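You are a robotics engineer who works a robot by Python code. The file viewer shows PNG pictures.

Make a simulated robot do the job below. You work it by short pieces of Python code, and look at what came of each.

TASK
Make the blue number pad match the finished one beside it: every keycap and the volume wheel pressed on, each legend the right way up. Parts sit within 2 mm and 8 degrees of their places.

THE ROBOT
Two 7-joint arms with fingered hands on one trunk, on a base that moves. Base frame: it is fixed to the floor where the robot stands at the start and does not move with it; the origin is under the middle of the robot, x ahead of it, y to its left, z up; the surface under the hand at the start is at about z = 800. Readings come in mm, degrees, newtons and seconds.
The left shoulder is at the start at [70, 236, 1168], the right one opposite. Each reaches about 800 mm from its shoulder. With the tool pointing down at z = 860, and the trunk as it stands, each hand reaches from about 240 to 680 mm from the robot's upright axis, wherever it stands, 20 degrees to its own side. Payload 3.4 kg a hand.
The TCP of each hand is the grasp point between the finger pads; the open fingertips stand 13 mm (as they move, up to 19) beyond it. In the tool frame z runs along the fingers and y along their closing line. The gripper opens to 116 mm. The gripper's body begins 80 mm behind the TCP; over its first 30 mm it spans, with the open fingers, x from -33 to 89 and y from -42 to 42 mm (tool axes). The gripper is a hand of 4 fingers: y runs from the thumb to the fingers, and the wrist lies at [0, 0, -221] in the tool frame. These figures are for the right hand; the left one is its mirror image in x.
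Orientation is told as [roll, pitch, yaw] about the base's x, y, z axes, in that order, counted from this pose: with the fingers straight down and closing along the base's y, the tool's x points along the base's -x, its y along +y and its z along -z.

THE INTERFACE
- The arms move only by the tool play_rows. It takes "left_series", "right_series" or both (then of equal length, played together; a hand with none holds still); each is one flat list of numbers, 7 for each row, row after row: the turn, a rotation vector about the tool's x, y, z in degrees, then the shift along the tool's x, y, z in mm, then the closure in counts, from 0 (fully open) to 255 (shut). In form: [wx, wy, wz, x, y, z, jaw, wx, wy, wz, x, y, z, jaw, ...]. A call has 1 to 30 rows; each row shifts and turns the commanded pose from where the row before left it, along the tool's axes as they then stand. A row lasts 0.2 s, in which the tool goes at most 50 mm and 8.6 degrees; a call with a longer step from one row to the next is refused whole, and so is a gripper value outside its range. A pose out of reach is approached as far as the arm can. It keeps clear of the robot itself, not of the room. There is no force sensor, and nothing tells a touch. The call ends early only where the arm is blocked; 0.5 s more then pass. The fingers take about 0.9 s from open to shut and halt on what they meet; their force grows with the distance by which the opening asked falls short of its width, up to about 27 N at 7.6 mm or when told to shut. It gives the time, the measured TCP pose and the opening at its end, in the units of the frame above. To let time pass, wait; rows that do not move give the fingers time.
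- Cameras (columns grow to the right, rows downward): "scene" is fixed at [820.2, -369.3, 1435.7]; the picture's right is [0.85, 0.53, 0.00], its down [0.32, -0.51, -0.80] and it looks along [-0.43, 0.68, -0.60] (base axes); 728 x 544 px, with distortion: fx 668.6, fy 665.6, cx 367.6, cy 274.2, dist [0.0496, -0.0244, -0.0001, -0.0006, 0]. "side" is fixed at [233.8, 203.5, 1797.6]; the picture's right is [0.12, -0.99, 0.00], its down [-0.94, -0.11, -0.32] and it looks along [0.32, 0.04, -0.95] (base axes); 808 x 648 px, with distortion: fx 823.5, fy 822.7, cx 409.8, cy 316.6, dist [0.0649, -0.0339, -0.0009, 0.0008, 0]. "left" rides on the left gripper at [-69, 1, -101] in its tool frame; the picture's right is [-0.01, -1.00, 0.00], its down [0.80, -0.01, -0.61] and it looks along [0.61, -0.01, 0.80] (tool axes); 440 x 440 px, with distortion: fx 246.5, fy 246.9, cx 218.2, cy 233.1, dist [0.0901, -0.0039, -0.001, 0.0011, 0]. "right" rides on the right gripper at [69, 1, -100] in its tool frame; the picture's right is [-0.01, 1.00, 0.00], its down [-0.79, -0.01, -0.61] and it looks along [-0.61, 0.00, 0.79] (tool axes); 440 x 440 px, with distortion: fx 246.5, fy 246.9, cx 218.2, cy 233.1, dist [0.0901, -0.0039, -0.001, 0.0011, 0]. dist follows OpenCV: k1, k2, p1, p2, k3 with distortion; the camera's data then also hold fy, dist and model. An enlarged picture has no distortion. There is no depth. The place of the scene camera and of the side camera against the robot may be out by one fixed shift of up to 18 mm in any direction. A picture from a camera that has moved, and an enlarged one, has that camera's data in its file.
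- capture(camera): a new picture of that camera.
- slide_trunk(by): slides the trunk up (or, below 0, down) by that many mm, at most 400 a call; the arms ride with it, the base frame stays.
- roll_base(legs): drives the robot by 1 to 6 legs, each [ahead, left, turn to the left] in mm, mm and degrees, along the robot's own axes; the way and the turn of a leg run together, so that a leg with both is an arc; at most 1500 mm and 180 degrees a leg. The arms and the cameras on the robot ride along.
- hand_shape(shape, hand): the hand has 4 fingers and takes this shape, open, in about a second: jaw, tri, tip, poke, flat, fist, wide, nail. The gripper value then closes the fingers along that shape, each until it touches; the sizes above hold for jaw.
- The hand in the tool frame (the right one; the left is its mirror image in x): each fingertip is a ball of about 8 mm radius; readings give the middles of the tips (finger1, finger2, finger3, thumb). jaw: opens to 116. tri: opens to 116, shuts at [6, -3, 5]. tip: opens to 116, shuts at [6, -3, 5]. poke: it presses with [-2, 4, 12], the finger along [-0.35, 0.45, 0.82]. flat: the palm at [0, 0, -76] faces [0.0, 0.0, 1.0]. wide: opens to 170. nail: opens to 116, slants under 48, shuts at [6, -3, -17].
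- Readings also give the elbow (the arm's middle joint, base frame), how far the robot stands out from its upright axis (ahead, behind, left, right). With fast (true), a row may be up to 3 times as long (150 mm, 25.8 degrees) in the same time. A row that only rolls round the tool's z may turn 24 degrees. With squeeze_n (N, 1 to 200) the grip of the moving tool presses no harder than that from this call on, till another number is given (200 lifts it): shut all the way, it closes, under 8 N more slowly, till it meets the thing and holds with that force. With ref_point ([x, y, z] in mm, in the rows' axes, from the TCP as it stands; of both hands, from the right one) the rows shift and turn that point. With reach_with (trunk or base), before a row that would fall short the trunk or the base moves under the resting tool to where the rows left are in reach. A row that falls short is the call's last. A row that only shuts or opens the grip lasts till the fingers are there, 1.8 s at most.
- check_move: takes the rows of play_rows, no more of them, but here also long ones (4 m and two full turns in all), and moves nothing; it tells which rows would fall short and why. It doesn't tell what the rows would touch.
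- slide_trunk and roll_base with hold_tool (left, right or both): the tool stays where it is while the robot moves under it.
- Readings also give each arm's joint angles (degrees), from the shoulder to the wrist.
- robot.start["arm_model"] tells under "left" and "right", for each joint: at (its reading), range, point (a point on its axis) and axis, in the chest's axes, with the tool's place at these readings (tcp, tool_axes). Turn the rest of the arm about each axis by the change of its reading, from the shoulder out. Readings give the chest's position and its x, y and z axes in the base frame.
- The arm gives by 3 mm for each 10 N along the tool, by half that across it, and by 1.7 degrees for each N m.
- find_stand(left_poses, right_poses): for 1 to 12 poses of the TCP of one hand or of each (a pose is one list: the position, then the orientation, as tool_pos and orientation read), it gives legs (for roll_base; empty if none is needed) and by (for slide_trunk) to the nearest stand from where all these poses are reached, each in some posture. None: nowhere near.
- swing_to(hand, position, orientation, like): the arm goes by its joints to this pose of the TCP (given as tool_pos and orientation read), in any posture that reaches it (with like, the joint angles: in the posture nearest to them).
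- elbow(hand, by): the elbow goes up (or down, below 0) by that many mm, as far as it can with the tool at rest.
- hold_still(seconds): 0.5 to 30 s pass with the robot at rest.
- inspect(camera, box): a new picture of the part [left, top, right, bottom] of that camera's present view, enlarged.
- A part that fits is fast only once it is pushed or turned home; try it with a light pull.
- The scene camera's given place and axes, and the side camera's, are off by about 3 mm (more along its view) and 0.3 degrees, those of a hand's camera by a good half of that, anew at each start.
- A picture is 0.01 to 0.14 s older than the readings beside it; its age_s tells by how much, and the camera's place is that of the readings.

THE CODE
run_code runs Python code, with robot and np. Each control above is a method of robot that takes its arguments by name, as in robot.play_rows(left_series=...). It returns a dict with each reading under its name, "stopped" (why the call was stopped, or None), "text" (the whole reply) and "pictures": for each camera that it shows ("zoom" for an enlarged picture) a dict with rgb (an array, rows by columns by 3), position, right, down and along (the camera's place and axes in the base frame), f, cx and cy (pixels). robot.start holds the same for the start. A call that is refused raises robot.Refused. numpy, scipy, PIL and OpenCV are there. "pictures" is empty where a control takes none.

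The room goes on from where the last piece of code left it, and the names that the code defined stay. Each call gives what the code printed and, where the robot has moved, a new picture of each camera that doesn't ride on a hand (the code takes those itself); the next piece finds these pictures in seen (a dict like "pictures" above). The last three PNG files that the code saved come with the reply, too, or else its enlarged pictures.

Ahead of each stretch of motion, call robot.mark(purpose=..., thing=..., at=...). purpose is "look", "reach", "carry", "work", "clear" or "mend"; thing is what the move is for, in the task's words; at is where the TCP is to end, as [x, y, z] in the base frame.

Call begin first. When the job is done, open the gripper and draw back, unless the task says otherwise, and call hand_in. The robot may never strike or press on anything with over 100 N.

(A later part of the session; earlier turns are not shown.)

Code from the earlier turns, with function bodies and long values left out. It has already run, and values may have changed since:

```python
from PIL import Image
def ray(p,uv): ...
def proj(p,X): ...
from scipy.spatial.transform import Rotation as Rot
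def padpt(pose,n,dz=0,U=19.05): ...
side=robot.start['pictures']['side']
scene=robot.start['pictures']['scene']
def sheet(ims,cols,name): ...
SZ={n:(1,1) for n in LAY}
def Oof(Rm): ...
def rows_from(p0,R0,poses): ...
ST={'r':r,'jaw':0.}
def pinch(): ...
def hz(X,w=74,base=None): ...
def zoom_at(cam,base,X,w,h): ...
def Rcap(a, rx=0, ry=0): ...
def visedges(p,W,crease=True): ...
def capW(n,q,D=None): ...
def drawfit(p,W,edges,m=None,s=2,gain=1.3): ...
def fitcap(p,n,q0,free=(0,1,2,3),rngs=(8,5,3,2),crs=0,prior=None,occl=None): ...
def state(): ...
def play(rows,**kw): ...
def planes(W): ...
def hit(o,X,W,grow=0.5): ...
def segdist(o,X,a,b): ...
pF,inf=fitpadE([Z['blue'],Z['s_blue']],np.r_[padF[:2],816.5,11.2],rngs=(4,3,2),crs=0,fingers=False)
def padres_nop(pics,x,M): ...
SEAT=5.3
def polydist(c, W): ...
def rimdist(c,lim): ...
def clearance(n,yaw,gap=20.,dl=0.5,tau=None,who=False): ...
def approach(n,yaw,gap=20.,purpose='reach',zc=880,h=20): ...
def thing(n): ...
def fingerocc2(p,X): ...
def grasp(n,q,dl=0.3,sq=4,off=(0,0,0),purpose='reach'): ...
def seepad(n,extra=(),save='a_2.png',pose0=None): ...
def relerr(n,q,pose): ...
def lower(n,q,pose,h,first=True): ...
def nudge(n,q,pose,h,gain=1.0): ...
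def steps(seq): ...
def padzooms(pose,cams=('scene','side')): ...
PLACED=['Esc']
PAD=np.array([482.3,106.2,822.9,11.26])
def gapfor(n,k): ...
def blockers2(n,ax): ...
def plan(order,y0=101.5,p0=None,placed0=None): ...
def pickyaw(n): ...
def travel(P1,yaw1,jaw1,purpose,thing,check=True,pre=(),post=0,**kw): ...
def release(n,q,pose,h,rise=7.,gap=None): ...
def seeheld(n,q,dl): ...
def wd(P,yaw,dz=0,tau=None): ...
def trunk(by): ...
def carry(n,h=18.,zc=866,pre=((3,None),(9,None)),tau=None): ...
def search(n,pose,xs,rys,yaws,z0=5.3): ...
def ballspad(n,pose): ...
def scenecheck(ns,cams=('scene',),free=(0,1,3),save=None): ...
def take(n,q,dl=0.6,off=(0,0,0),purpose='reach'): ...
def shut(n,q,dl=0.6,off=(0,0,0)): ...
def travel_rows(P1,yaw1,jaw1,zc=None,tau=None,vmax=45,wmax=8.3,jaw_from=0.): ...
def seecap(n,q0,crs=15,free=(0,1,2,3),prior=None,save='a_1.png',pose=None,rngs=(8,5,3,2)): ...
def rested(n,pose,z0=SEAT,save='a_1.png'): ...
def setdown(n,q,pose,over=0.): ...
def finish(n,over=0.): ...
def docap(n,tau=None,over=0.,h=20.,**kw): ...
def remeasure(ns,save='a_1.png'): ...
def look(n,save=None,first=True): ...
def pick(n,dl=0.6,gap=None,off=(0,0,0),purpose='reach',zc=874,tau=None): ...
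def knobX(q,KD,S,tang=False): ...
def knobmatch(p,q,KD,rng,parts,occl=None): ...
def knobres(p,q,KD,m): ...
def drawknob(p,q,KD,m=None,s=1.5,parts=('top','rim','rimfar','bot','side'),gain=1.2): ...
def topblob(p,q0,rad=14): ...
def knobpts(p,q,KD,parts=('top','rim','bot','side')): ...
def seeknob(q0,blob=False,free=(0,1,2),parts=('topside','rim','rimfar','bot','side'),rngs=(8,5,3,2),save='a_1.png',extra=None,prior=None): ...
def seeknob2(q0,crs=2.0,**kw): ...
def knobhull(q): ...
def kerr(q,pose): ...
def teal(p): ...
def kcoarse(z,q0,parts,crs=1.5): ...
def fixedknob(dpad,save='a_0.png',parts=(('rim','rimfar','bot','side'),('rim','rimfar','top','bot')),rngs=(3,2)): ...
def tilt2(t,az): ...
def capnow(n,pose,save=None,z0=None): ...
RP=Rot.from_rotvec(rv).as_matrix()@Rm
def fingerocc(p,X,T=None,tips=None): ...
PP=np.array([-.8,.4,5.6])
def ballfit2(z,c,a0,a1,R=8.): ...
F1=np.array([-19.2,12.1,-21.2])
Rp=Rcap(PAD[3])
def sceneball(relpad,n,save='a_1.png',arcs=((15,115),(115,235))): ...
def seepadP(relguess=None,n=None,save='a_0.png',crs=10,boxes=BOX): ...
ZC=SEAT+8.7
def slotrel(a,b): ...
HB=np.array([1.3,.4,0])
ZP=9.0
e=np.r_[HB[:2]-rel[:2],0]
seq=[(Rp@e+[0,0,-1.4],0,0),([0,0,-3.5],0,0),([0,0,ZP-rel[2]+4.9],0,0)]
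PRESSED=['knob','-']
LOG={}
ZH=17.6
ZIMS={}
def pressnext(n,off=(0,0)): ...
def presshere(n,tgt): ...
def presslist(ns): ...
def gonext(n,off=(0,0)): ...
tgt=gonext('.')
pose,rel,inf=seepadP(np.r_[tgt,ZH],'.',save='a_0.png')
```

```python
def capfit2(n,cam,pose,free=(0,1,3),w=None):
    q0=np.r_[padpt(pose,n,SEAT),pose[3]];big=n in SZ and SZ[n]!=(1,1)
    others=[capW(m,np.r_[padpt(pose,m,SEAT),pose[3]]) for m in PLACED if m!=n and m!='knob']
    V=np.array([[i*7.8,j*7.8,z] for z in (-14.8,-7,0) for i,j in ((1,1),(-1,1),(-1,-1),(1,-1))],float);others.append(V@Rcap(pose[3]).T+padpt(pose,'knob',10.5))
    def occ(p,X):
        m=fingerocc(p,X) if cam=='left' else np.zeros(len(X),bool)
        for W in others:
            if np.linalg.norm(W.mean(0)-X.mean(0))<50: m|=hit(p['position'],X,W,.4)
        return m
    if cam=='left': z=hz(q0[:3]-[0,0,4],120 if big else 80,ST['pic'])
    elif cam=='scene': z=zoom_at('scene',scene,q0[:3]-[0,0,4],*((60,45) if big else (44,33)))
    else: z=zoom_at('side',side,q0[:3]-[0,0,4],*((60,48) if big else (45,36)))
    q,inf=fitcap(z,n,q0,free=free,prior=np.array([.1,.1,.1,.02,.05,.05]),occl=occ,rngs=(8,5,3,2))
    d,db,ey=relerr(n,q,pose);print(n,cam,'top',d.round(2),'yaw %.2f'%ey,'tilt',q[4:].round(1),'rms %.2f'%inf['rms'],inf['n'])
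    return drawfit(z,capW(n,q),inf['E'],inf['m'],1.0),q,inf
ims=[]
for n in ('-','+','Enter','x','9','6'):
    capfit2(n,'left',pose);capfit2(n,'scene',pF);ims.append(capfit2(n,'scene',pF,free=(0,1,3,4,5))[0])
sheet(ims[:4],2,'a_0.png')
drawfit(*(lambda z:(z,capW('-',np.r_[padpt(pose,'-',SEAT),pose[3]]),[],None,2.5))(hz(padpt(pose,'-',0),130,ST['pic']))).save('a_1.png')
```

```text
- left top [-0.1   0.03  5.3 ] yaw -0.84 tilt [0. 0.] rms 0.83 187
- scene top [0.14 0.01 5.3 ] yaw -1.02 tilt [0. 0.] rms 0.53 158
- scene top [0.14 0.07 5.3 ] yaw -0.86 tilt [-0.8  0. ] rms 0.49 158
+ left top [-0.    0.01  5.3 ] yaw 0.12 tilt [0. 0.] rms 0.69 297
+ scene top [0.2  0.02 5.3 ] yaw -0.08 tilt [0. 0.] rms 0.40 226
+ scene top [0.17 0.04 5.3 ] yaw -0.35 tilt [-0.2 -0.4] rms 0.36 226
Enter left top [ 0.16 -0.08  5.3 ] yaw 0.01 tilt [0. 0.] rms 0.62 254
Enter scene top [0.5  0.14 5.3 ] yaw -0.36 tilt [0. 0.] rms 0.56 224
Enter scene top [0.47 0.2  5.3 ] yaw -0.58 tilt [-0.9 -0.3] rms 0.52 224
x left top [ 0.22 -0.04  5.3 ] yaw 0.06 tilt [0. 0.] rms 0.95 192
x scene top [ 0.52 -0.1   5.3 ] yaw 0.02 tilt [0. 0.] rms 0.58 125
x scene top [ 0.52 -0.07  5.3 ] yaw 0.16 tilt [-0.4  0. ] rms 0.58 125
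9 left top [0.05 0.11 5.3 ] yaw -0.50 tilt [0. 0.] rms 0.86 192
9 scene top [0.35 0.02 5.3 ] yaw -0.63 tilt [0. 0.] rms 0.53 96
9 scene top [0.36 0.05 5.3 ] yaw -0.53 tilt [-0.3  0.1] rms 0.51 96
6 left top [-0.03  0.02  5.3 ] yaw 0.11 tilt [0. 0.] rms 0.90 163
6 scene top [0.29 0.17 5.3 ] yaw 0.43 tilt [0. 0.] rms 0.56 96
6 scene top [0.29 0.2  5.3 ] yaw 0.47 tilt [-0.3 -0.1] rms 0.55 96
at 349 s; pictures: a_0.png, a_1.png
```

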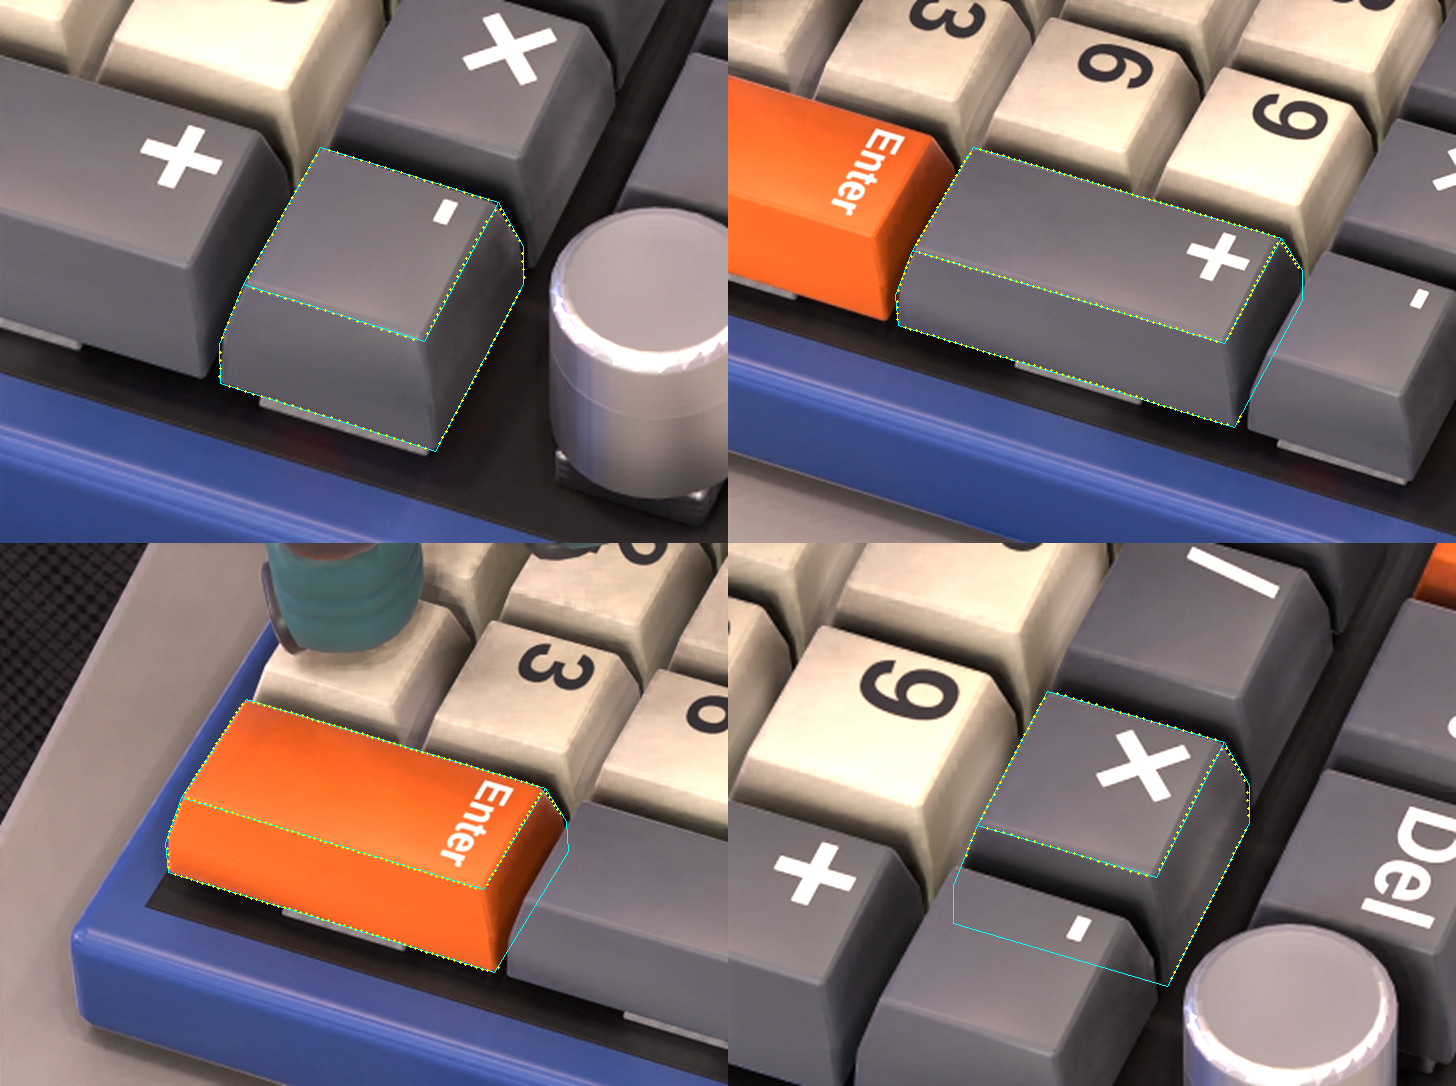

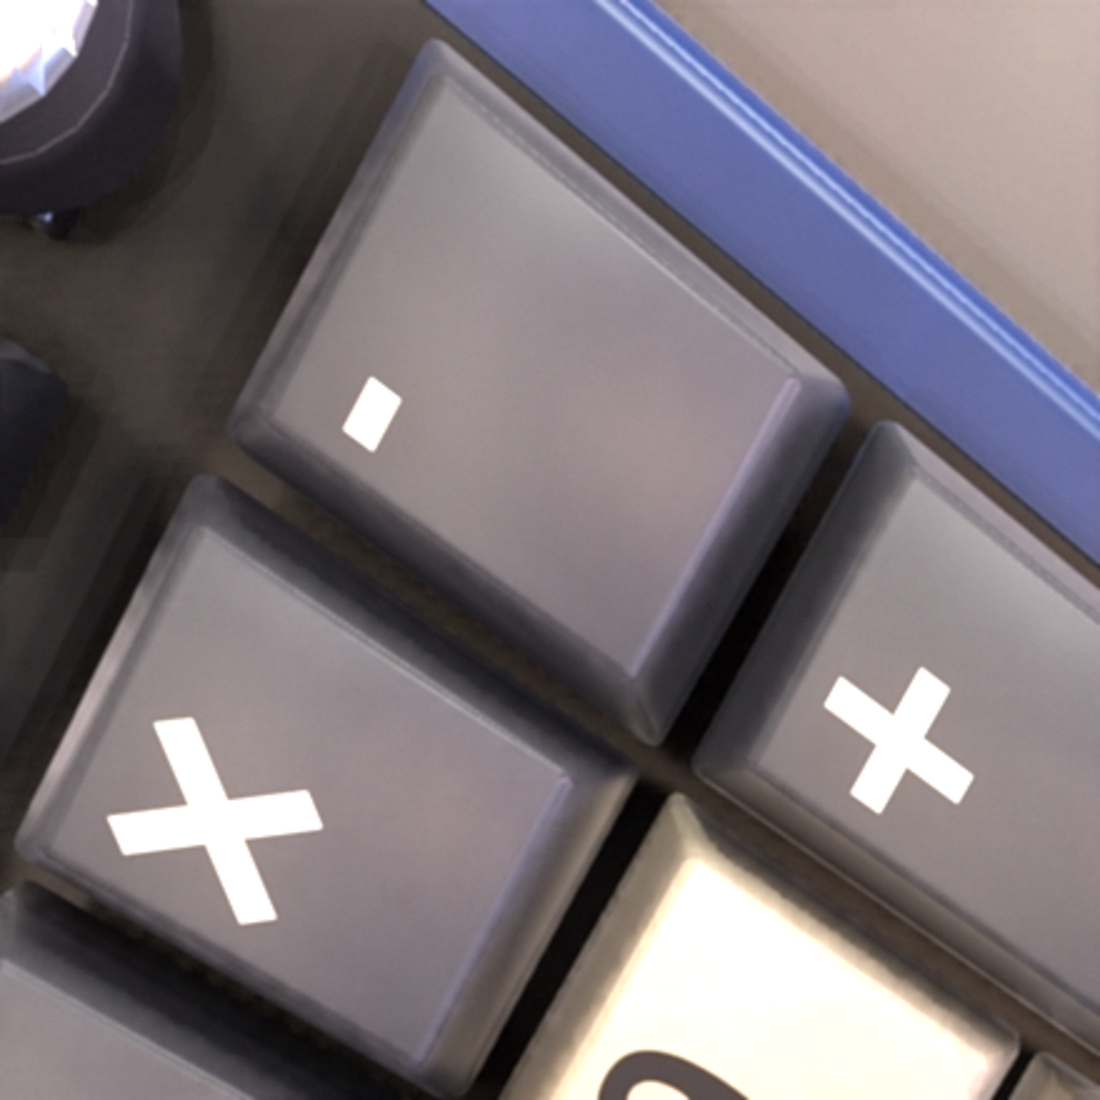

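```python
ZP=6.3;ZH=18.0
def presshere(n,tgt,meas=None):
    if meas is None:
        pose,rel,inf=seepadP(np.r_[tgt,ZH],n,save=None)
        assert inf['rms']<1.05 and inf['n']>300 and np.abs(rel[:2]-tgt).max()<3 and 15.3<rel[2]<21 and np.abs(pose-PAD)[:3].max()<3.5,'odd hover'
    else: rel=meas
    e=np.r_[tgt-rel[:2],0]*.75;e*=np.abs(e).max()>.3;dz=ZP-rel[2]
    seq=[(Rp@e+[0,0,min(15.8-rel[2],0)],0,0)];rest=dz-seq[0][0][2];seq+=[([0,0,rest*.5],0,0),([0,0,rest*.5],0,0)]
    robot.mark(purpose='work',thing=thing(n),at=[float(v) for v in padpt(PAD,n,ZC)-RP@PP])
    r=robot.play_rows(left_series=steps(seq));ST['r']=r;ST['relcmd']=np.r_[rel[:2]+e[:2],ZP]
    z=zoom_at('scene',scene,padpt(pF,n,7),56,42);ZRAW[n]=z
    LOG[n]=(rel,np.array(r['left_tool_pos']),r['left_fingertips'][3],r['time_s']);PRESSED2.append(n);assert not r['stopped'],r['stopped']
def pressrun(ns,first=None):
    done=[]
    try:
        for i,n in enumerate(ns[:-1]):
            print('==',n);presshere(n,ST['tgt'],first if i==0 else None);done.append(n)
            ST['tgt']=gonext(ns[i+1],(0,.6) if ns[i+1]=='Del' else (0,0))
    finally: showpress(done)
def showpress(done):
    ims=[]
    for n in done:
        z=ZRAW[n];cc,pts,res=ballfit2(z,padpt(pF,n,12.)+Rp@[.9,.6,0],15,105);dv=cc-z['position'];X=cc+dv*(padpt(pF,n,12.)[2]-cc[2])/dv[2]
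        print(n,'ball under load',(Rcap(pF[3]).T@(X-padpt(pF,n))-[.4,.15,0]).round(2),'res %.2f'%res.std(),'thumb',LOG[n][2],'t',LOG[n][3])
        ims.append(Image.fromarray(np.clip(z['rgb']*1.2,0,255).astype(np.uint8)).resize((485,362),Image.BICUBIC))
    if ims: sheet(ims,3,'a_0.png')
ZRAW={};PRESSED2=['knob'];ST['tgt']=HB[:2].copy()
pressrun(['.','Enter','3','6'],first=rel)
```

```text
== .
t 352.1 pinch [453.7   71.36 843.58] read [453.   72.6 843.4] ori [-22.56  -8.32 -37.66] gap 0.0 q [  48   46  -84  127 -122   64  -36] 
== Enter
 pad [483.03 104.78 823.67  11.25] rms 0.90 n 1449 sd [0.03 0.02 0.06 0.03]
 ball rel Enter [ 2.81  1.52 19.91]
t 354.2 pinch [457.69  90.56 840.79] read [456.4  90.7 841.2] ori [-22.65  -8.37 -37.55] gap 0.0 q [  47   50  -84  128 -121   62  -38] 
== 3
 pad [483.31 105.12 823.93  11.23] rms 0.83 n 2369 sd [0.01 0.01 0.03 0.02]
 ball rel 3 [ 0.61  0.23 16.86]
t 356.2 pinch [476.02  94.5  840.65] read [475.6  94.6 842.7] ori [-22.63  -8.17 -37.54] gap 0.0 q [  48   51  -82  126 -117   62  -42] 
. ball under load [ 0.64 -1.02 12.  ] res 0.08 thumb [-1.0, -1.1, 6.9] t 349.9
Enter ball under load [ 1.89 -0.84 12.  ] res 0.06 thumb [-0.5, 0.5, 5.9] t 353.0
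3 ball under load [-0.03 -1.61 12.  ] res 0.08 thumb [-1.4, -1.1, 6.0] t 355.2
at 356 s; pictures: scene, side, a_0.png
```

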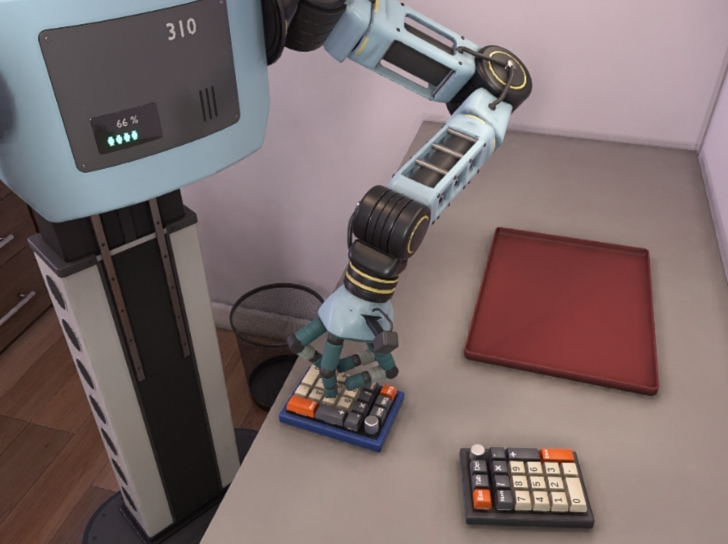

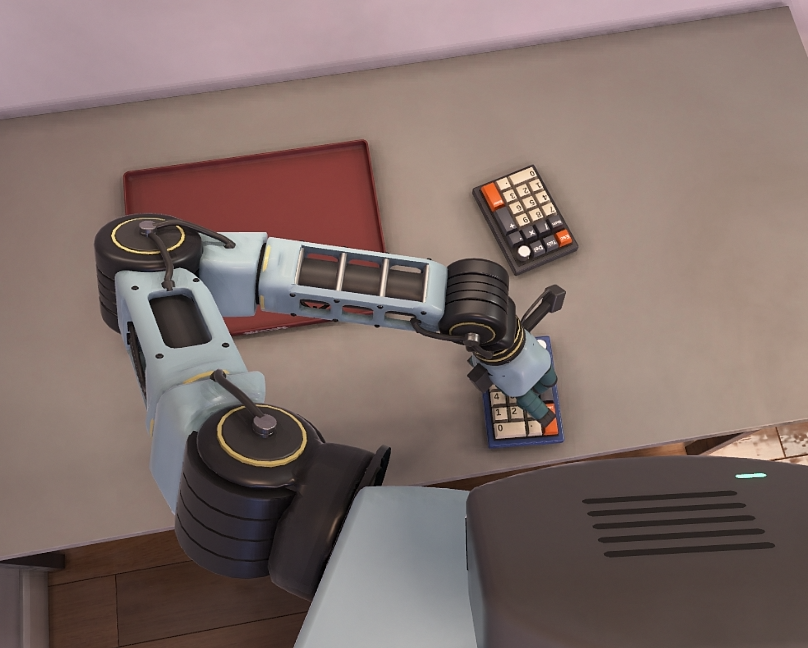

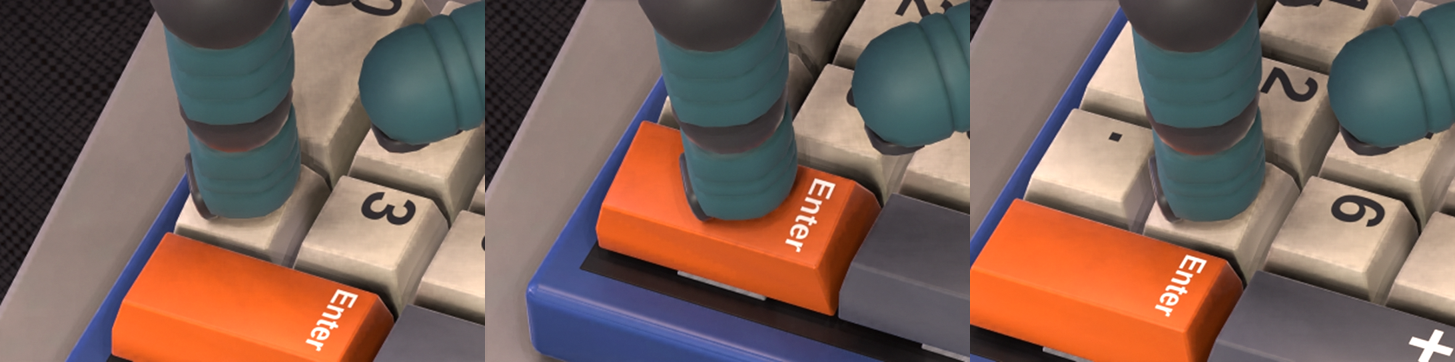

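```python
def loadfit(n,s=1.0):
    z=ZRAW[n];q0=np.r_[padpt(pF,n,SEAT)+Rp@[.4,.15,0],pF[3]]
    others=[capW(m,np.r_[padpt(pF,m,SEAT)+Rp@[.4,.15,0],pF[3]]) for m in PLACED if m!=n and m!='knob']
    V=np.array([[i*7.8,j*7.8,zz] for zz in (-14.8,-7,0) for i,j in ((1,1),(-1,1),(-1,-1),(1,-1))],float);others.append(V@Rcap(pF[3]).T+padpt(pF,'knob',10.5))
    c=padpt(pF,n,12)+Rp@[.5,-.5,0]
    def occ(p,X):
        m=segdist(p['position'],X,c,c+[2,-4,18])<10.
        for W in others:
            if np.linalg.norm(W.mean(0)-X.mean(0))<50: m|=hit(p['position'],X,W,.3)
        return m
    q,inf=fitcap(z,n,q0,free=range(6),prior=np.array([.3,.3,.5,.1,.1,.1]),occl=occ,rngs=(10,7,4,2))
    d,db,ey=relerr(n,q,pF);print(n,'load top',(d-[.4,.15,0]).round(2),'yaw %.2f'%ey,'tilt',q[4:].round(1),'rms %.2f'%inf['rms'],inf['n'])
    return drawfit(z,capW(n,q0),visedges(z,capW(n,q0)),inf['m'],s,1.1)
sheet([loadfit(n) for n in ('.','Enter','3')],2,'a_0.png')
pose,rel,inf=seepadP(np.r_[ST['tgt'],ZH],'6',save=None);sceneball(rel-[.8,0,2],'6',save=None)
for n in ('.','3','Enter'): capfit2(n,'scene',pF,free=(0,1,3,4,5))
```

```text
. load top [-0.13  0.37  5.32] yaw 2.76 tilt [-1.2 -1.1] rms 0.43 24
Enter load top [-1.05  0.04  3.5 ] yaw 0.04 tilt [13.6 -0.4] rms 0.45 186
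3 load top [0.06 0.21 5.09] yaw -1.29 tilt [-1.2 -2.6] rms 0.48 26
 pad [482.27 105.38 822.19  11.4 ] rms 0.84 n 2287 sd [0.01 0.01 0.03 0.02]
 ball rel 6 [ 1.25  0.1  18.47]
 scene ball [ 0.69  0.52 16.47] res 0.19
 scene ball [ 0.57  0.18 16.47] res 0.08
. scene top [0.61 0.06 5.3 ] yaw 0.74 tilt [-0.3  0. ] rms 0.50 94
3 scene top [0.65 0.04 5.3 ] yaw 0.25 tilt [-0.1 -0.4] rms 0.27 88
Enter scene top [0.33 0.17 5.3 ] yaw -0.28 tilt [-0.9 -0.3] rms 0.49 225
at 356 s; pictures: a_0.png
```

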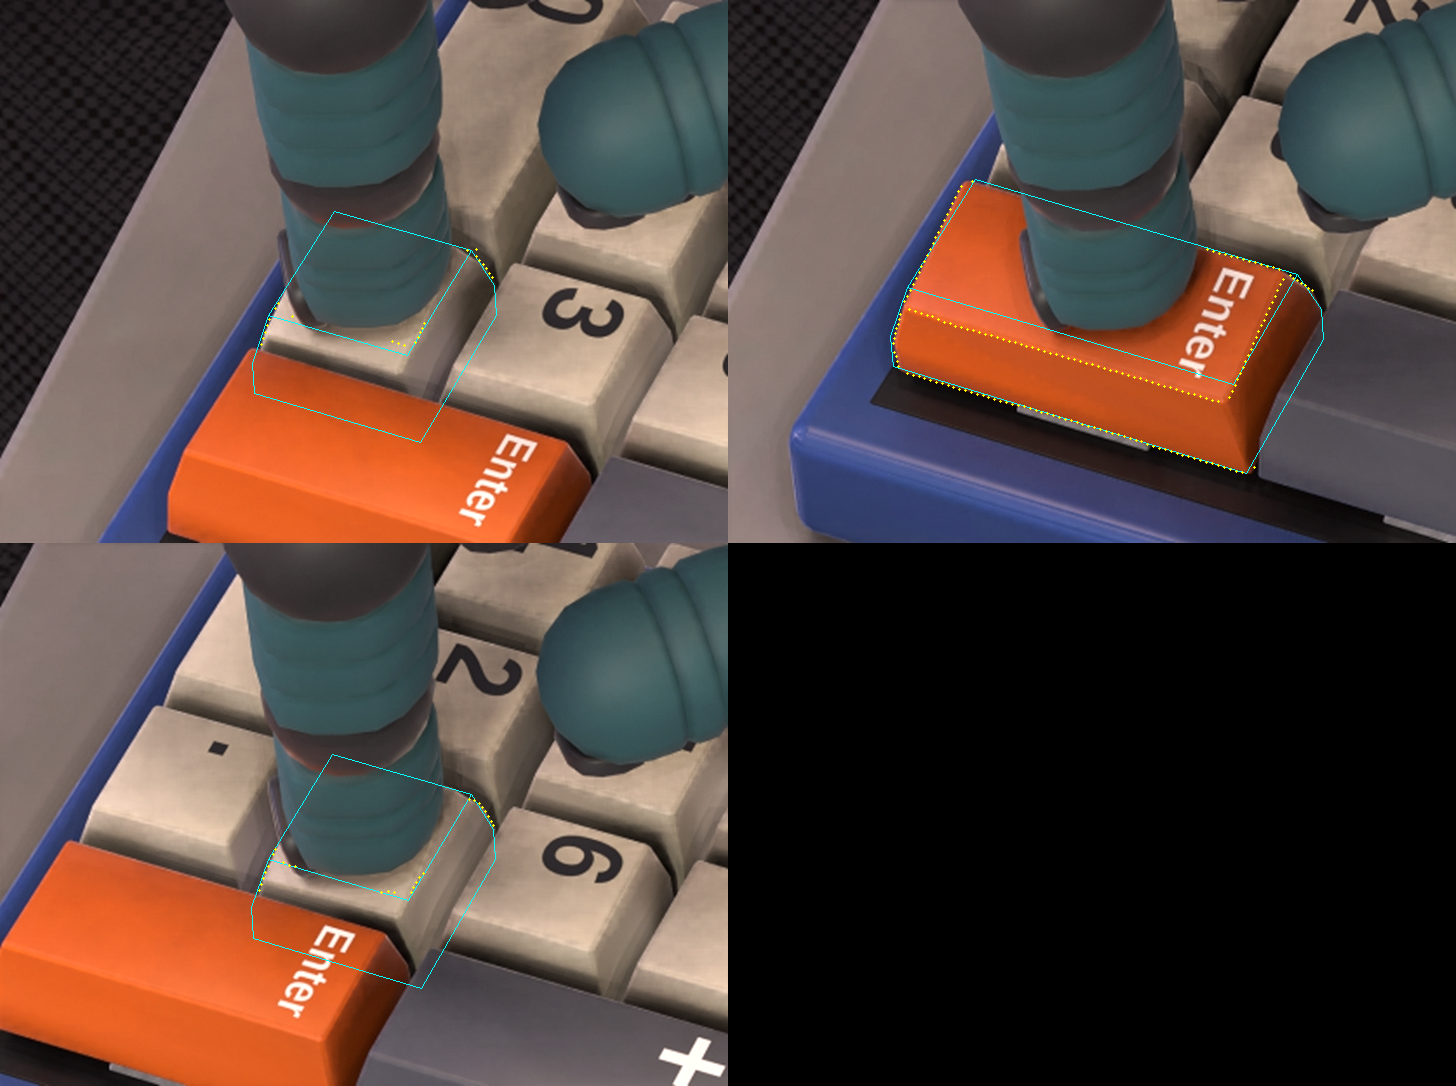

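```python
def cropbig(n,gain=1.15):
    z=ZRAW[n];q0=np.r_[padpt(pF,n,SEAT)+Rp@[.4,.15,0],pF[3]];im=drawfit(z,capW(n,q0),visedges(z,capW(n,q0)),None,2,gain);u=proj(z,q0[:3])[0]*2
    return im.crop((int(u[0]-360),int(u[1]-300),int(u[0]+360),int(u[1]+330)))
a=[cropbig('.'),cropbig('3')]+[ZIMS[k].resize((1456,1088),Image.BICUBIC).crop((368,290,1088,920)) for k in ('Enter','+')]
sheet(a,2,'a_0.png')
```

```text
at 356 s; pictures: a_0.png
```

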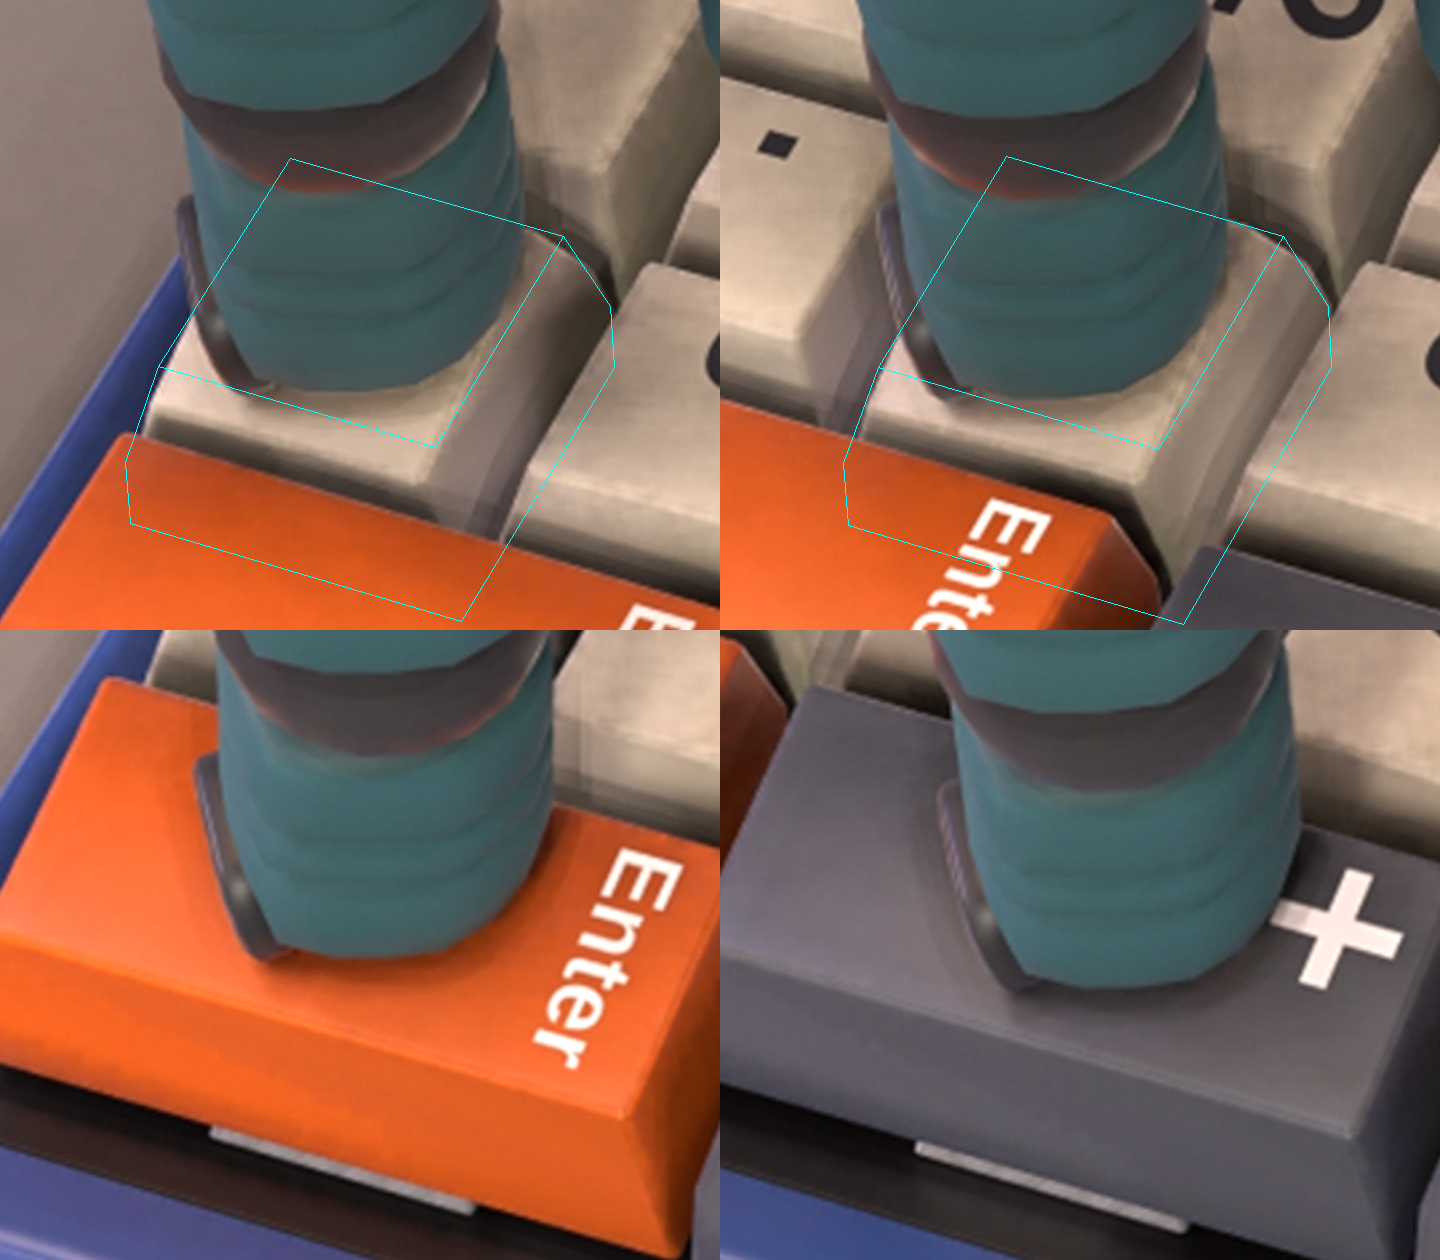

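```python
dP=RP.T@Rp@np.array([-.8,0,-2.]);PP=PP+dP;F1=F1+dP;print(PP)
HB=np.array([.5,.7,0]);ZH=16.2;ZC=11.8;ZP=5.0
AX=np.array([.27,.52,.81]);AX/=np.linalg.norm(AX)
p,Rm=state();aw=Rm@AX;ax=np.cross(aw,[0,0,-1.]);ang=np.arcsin(np.linalg.norm(ax));rv=ax/np.linalg.norm(ax)*ang
RP=Rot.from_rotvec(rv).as_matrix()@Rm;print(np.degrees(ang),Oof(RP))
P0=pinch();P1=P0+Rp@np.array([0,.4,1.0]);poses=[]
for t in (.35,.8,1.):
    Rn=Rot.from_rotvec(rv*t).as_matrix()@Rm;poses.append((P0+(P1-P0)*min(1,t*2)-Rn@PP,Rn,0))
rows=rows_from(p,Rm,poses)
allp=[(padpt(PAD,n,ZP)-RP@PP,RP,0) for n in ('Esc','0','Enter','Del')]
c=robot.check_move(left_series=rows_from(p,Rm,poses+allp))['text'];print(c);assert c.startswith('every')
robot.mark(purpose='reach',thing=thing('6'),at=[float(v) for v in poses[-1][0]])
play(rows);print(ST['r']['left_fingertips'])
pose,rel,inf=seepadP([.5,.5,17.5],'6',save='a_0.png');sceneball(rel,'6')
z=zoom_at('scene',scene,padpt(pF,'6',25)+[0,25,0],170,127);Image.fromarray(np.clip(z['rgb']*1.2,0,255).astype(np.uint8)).resize((1092,816),Image.BICUBIC).save('a_2.png')
```

```text
[0.023 0.577 7.583]
12.37534586468734 [-32.699 -15.669 -35.452]
every row is in reach
left fingertips at the last pose, as now bent (base frame): [[561.0, 119.0, 852.0], [531.0, 140.0, 842.0], [516.0, 126.0, 854.0], [537.0, 107.0, 833.0]]
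t 357.3 pinch [477.32  94.72 840.48] read [476.7  94.9 841.2] ori [-32.56 -15.77 -35.19] gap 0.0 q [  43   60  -81  127 -114   45  -52] 
[[-19.5, 12.1, -20.7], [19.2, 12.1, -21.8], [19.1, -12.2, -21.3], [-2.3, 0.2, 5.8]]
 pad [483.63 105.06 823.05  11.32] rms 0.94 n 1948 sd [0.01 0.01 0.03 0.02]
 ball rel 6 [ 1.31  0.62 17.43]
 scene ball [ 1.37  1.19 17.43] res 0.10
 scene ball [ 1.45  1.02 17.43] res 0.06
at 357 s; pictures: scene, side, a_0.png, a_1.png, a_2.png
```

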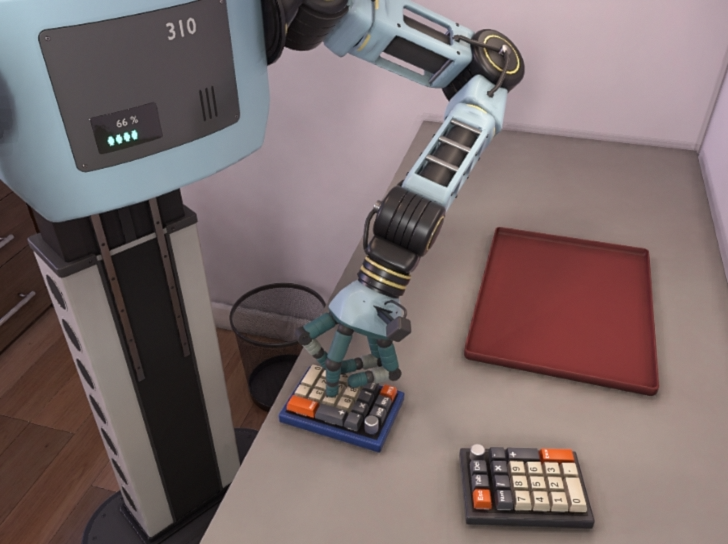

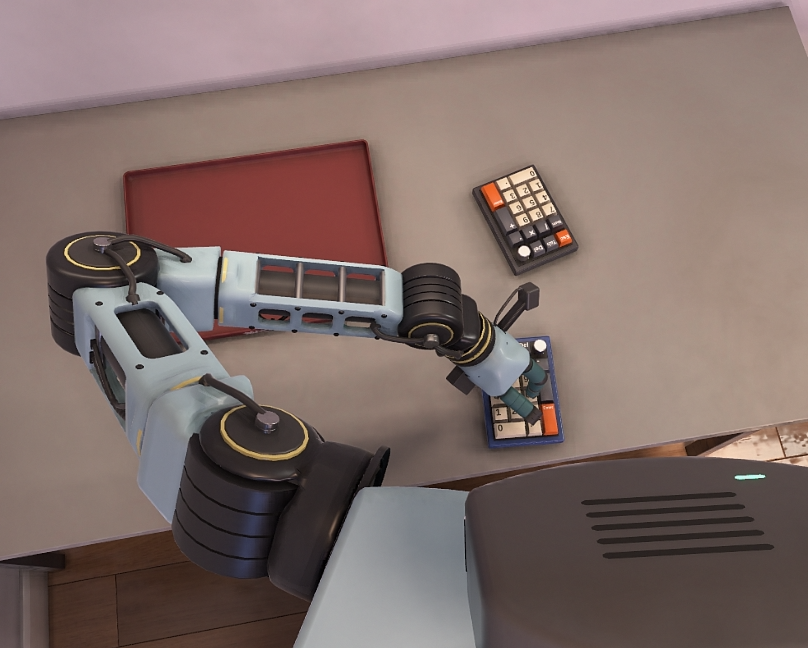

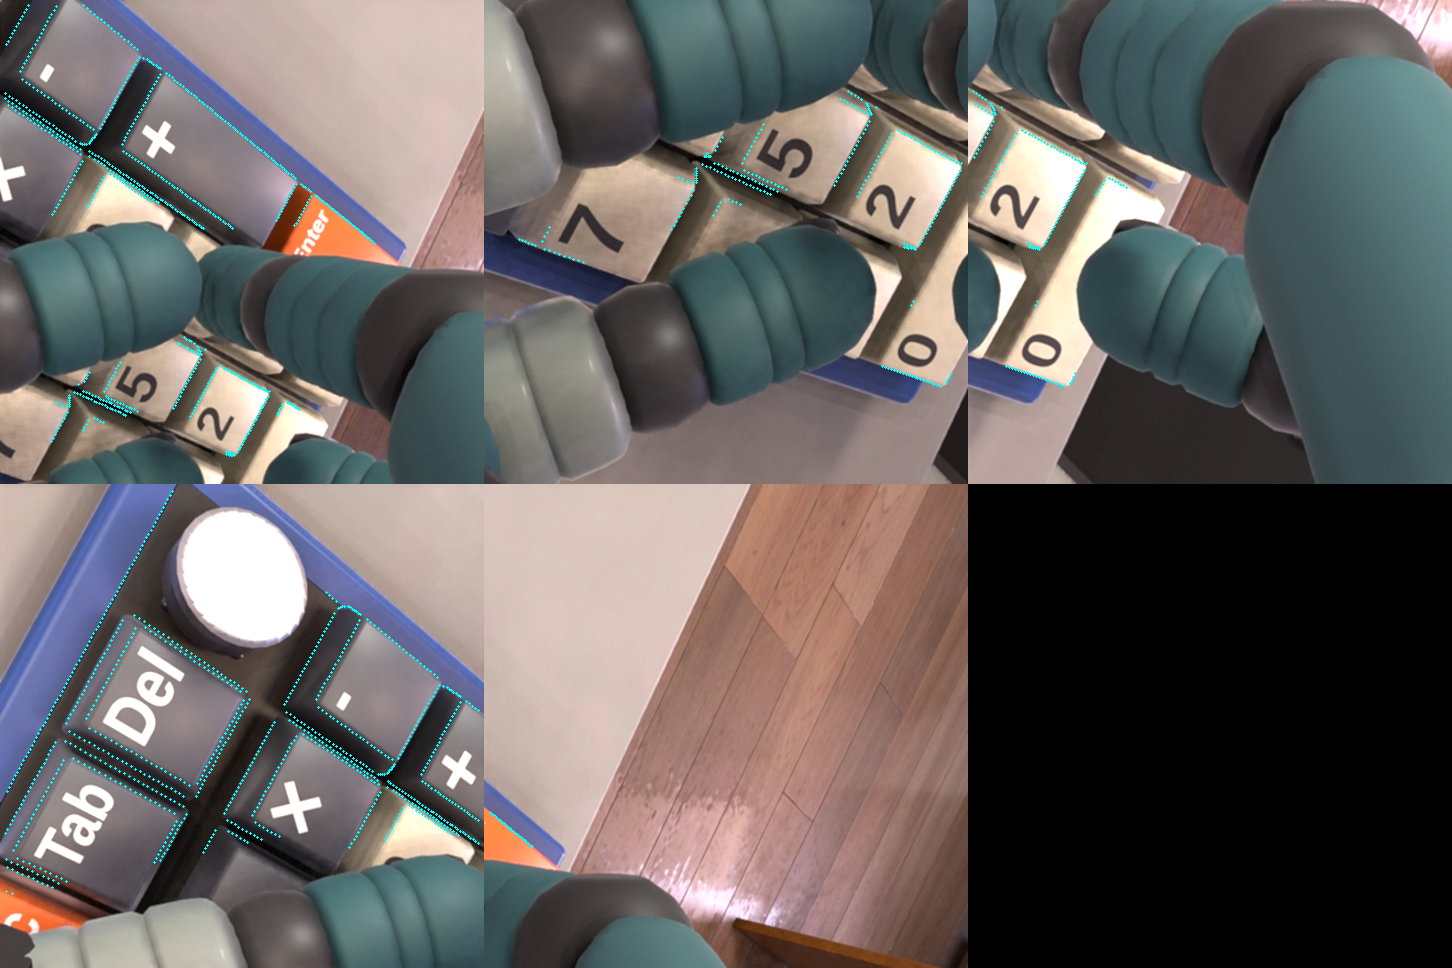

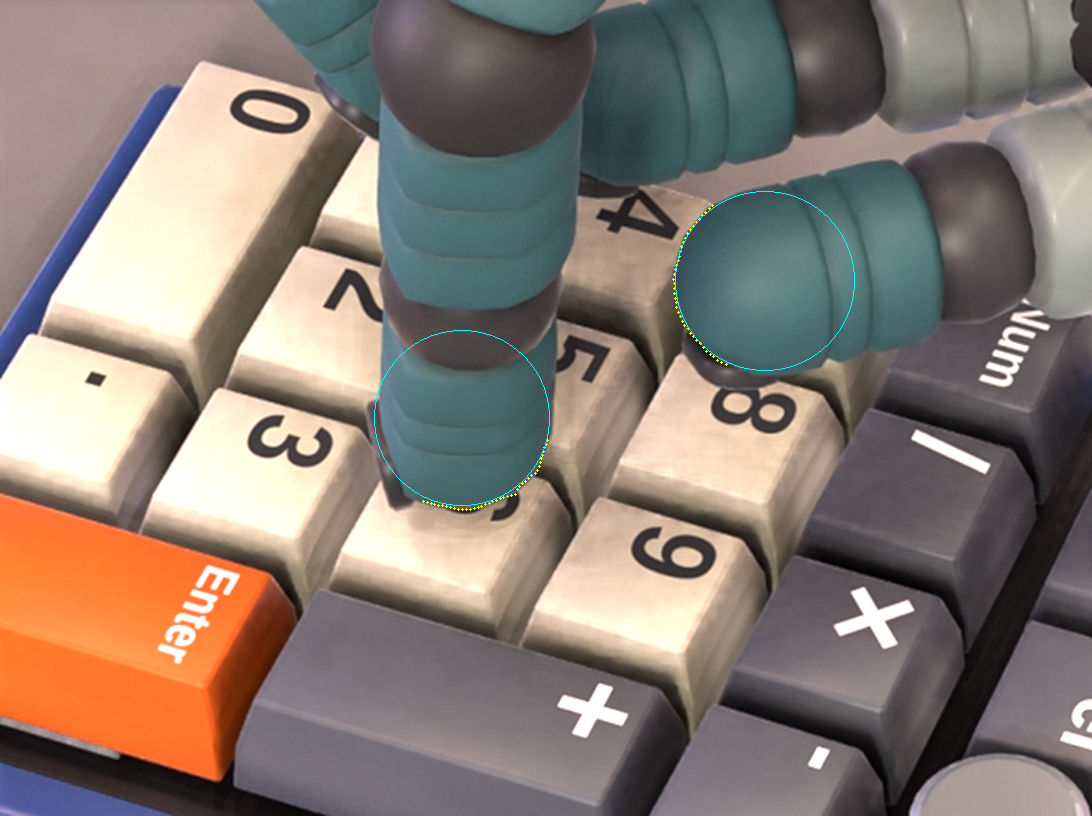

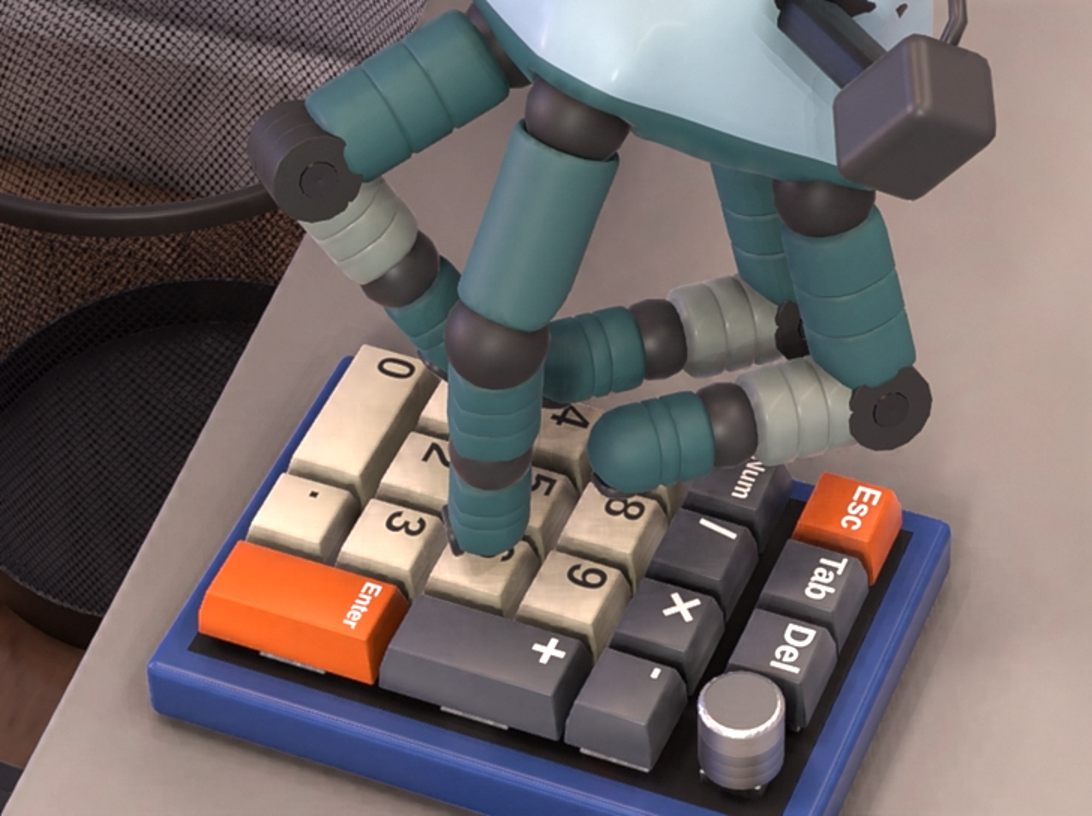

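```python
p,Rm=state();ball=padpt(pF,'6')+Rcap(pF[3])@(np.array([1.35,.8,17.6])+[.4,.15,0]);pT=ball-Rm@PP
def ontool(uv,x):
    o,d=ray(z,np.array(uv)/1.5);ot=Rm.T@(o-pT);dt=Rm.T@d;return ot+dt*(x-ot[0])/dt[0]
for nm,uv,x in (('f1 tip',(630,450),-18.5),('f1 DIP',(728,422),-18.5),('f1 PIP',(890,408),-28.5),('f2 DIP',(660,340),19.7),('f2 PIP',(802,331),9.7)):
    X=ontool(uv,x);X2=np.r_[19.7,X[1:]];print(nm,X.round(1),'f2 centre over ball',round(-(X2-PP)@AX,1),'pad frame',(Rp.T@Rm@(X2-PP)).round(1))
print('px/mm',z['f']*1.5/np.linalg.norm(ball-z['position']))
```

```text
f1 tip [-18.5  12.7 -18.8] f2 centre over ball 9.8 pad frame [ 1.7 33.6  9.8]
f1 DIP [-18.5  29.6 -29.2] f2 centre over ball 9.4 pad frame [16.1 47.2  9.5]
f1 PIP [-28.5  54.6 -43.9] f2 centre over ball 8.3 pad frame [37.3 67.   8.4]
f2 DIP [ 19.7  31.1 -28.4] f2 centre over ball 8.0 pad frame [17.  47.5  8. ]
f2 PIP [  9.7  53.7 -41.4] f2 centre over ball 6.8 pad frame [36.1 65.2  6.9]
px/mm 5.170614708254244
at 357 s; pictures: none, as the robot has not moved
```

```python
ZU=18.0;ZH=16.5
def gonext(n,off=(0,0)):
    a=ST['at'];cur=ST['relcmd'];tgt=HB[:2]+np.array(off)
    dl=Rp@(slotrel(a,n)+np.r_[tgt-cur[:2],0]);up=ZU-cur[2]
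    if np.linalg.norm(dl)<25: seq=[([0,0,up-3],0,0),(dl*.2+[0,0,3],0,0),(dl*.8+[0,0,ZH-ZU],0,0)]
    else: seq=[([0,0,up-3],0,0),(dl*.15+[0,0,3],0,0),(dl*.55,0,0),(dl*.3+[0,0,ZH-ZU],0,0)]
    robot.mark(purpose='reach',thing=thing(n),at=[float(v) for v in padpt(PAD,n,ZH)-RP@PP])
    r=play(steps(seq));ST['at']=n;ST['relcmd']=np.r_[tgt,ZH];assert not r['stopped'];return tgt
def presshere(n,tgt,meas=None):
    if meas is None:
        pose,rel,inf=seepadP(np.r_[tgt,ZH],n,save=None)
        assert inf['rms']<1.15 and inf['n']>300 and np.abs(rel[:2]-tgt).max()<3 and 13.5<rel[2]<19.5 and np.abs(pose-PAD)[:3].max()<3.5,'odd hover'
    else: rel=meas
    e=np.r_[tgt-rel[:2],0]*.75;e*=np.abs(e).max()>.3;dz=ZP-rel[2]
    seq=[(Rp@e+[0,0,min(13.9-rel[2],0)],0,0)];rest=dz-seq[0][0][2];seq+=[([0,0,rest*.5],0,0),([0,0,rest*.5],0,0)]
    robot.mark(purpose='work',thing=thing(n),at=[float(v) for v in padpt(PAD,n,ZC)-RP@PP])
    r=robot.play_rows(left_series=steps(seq));ST['r']=r;ST['relcmd']=np.r_[rel[:2]+e[:2],ZP]
    z=zoom_at('scene',scene,padpt(pF,n,7),56,42);ZRAW[n]=z
    LOG[n]=(rel,np.array(r['left_tool_pos']),r['left_fingertips'][3],r['time_s']);PRESSED3.append(n);assert not r['stopped'],r['stopped']
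def showpress(done):
    ims=[]
    for n in done:
        z=ZRAW[n];cc,pts,res=ballfit2(z,padpt(pF,n,11.6)+Rp@[.9,.6,0],15,105);dv=cc-z['position'];X=cc+dv*(padpt(pF,n,11.6)[2]-cc[2])/dv[2]
        print(n,'ball under load',(Rcap(pF[3]).T@(X-padpt(pF,n))-[.4,.15,0]).round(2),'res %.2f'%res.std(),'thumb',LOG[n][2],'t',LOG[n][3],'tcp z',LOG[n][1][2])
        ims.append(cropbig(n) if len(done)<5 else cropbig(n).resize((504,441),Image.BICUBIC))
    if ims: sheet(ims,min(len(ims),2 if len(done)<5 else 3),'a_0.png')
PRESSED3=['knob'];ST['tgt']=HB[:2].copy()
pressrun(['6','3'],first=np.array([1.35,.8,17.6]))
```

```text
== 6
t 359.4 pinch [457.23  91.34 840.57] read [455.1  90.8 841.1] ori [-32.56 -15.77 -35.2 ] gap 0.0 q [  41   59  -82  130 -120   46  -48] 
6 ball under load [ 0.17 -0.84 11.6 ] res 0.05 thumb [-0.7, -1.3, 6.0] t 358.3 tcp z 839.9
at 359 s; pictures: scene, side, a_0.png
```

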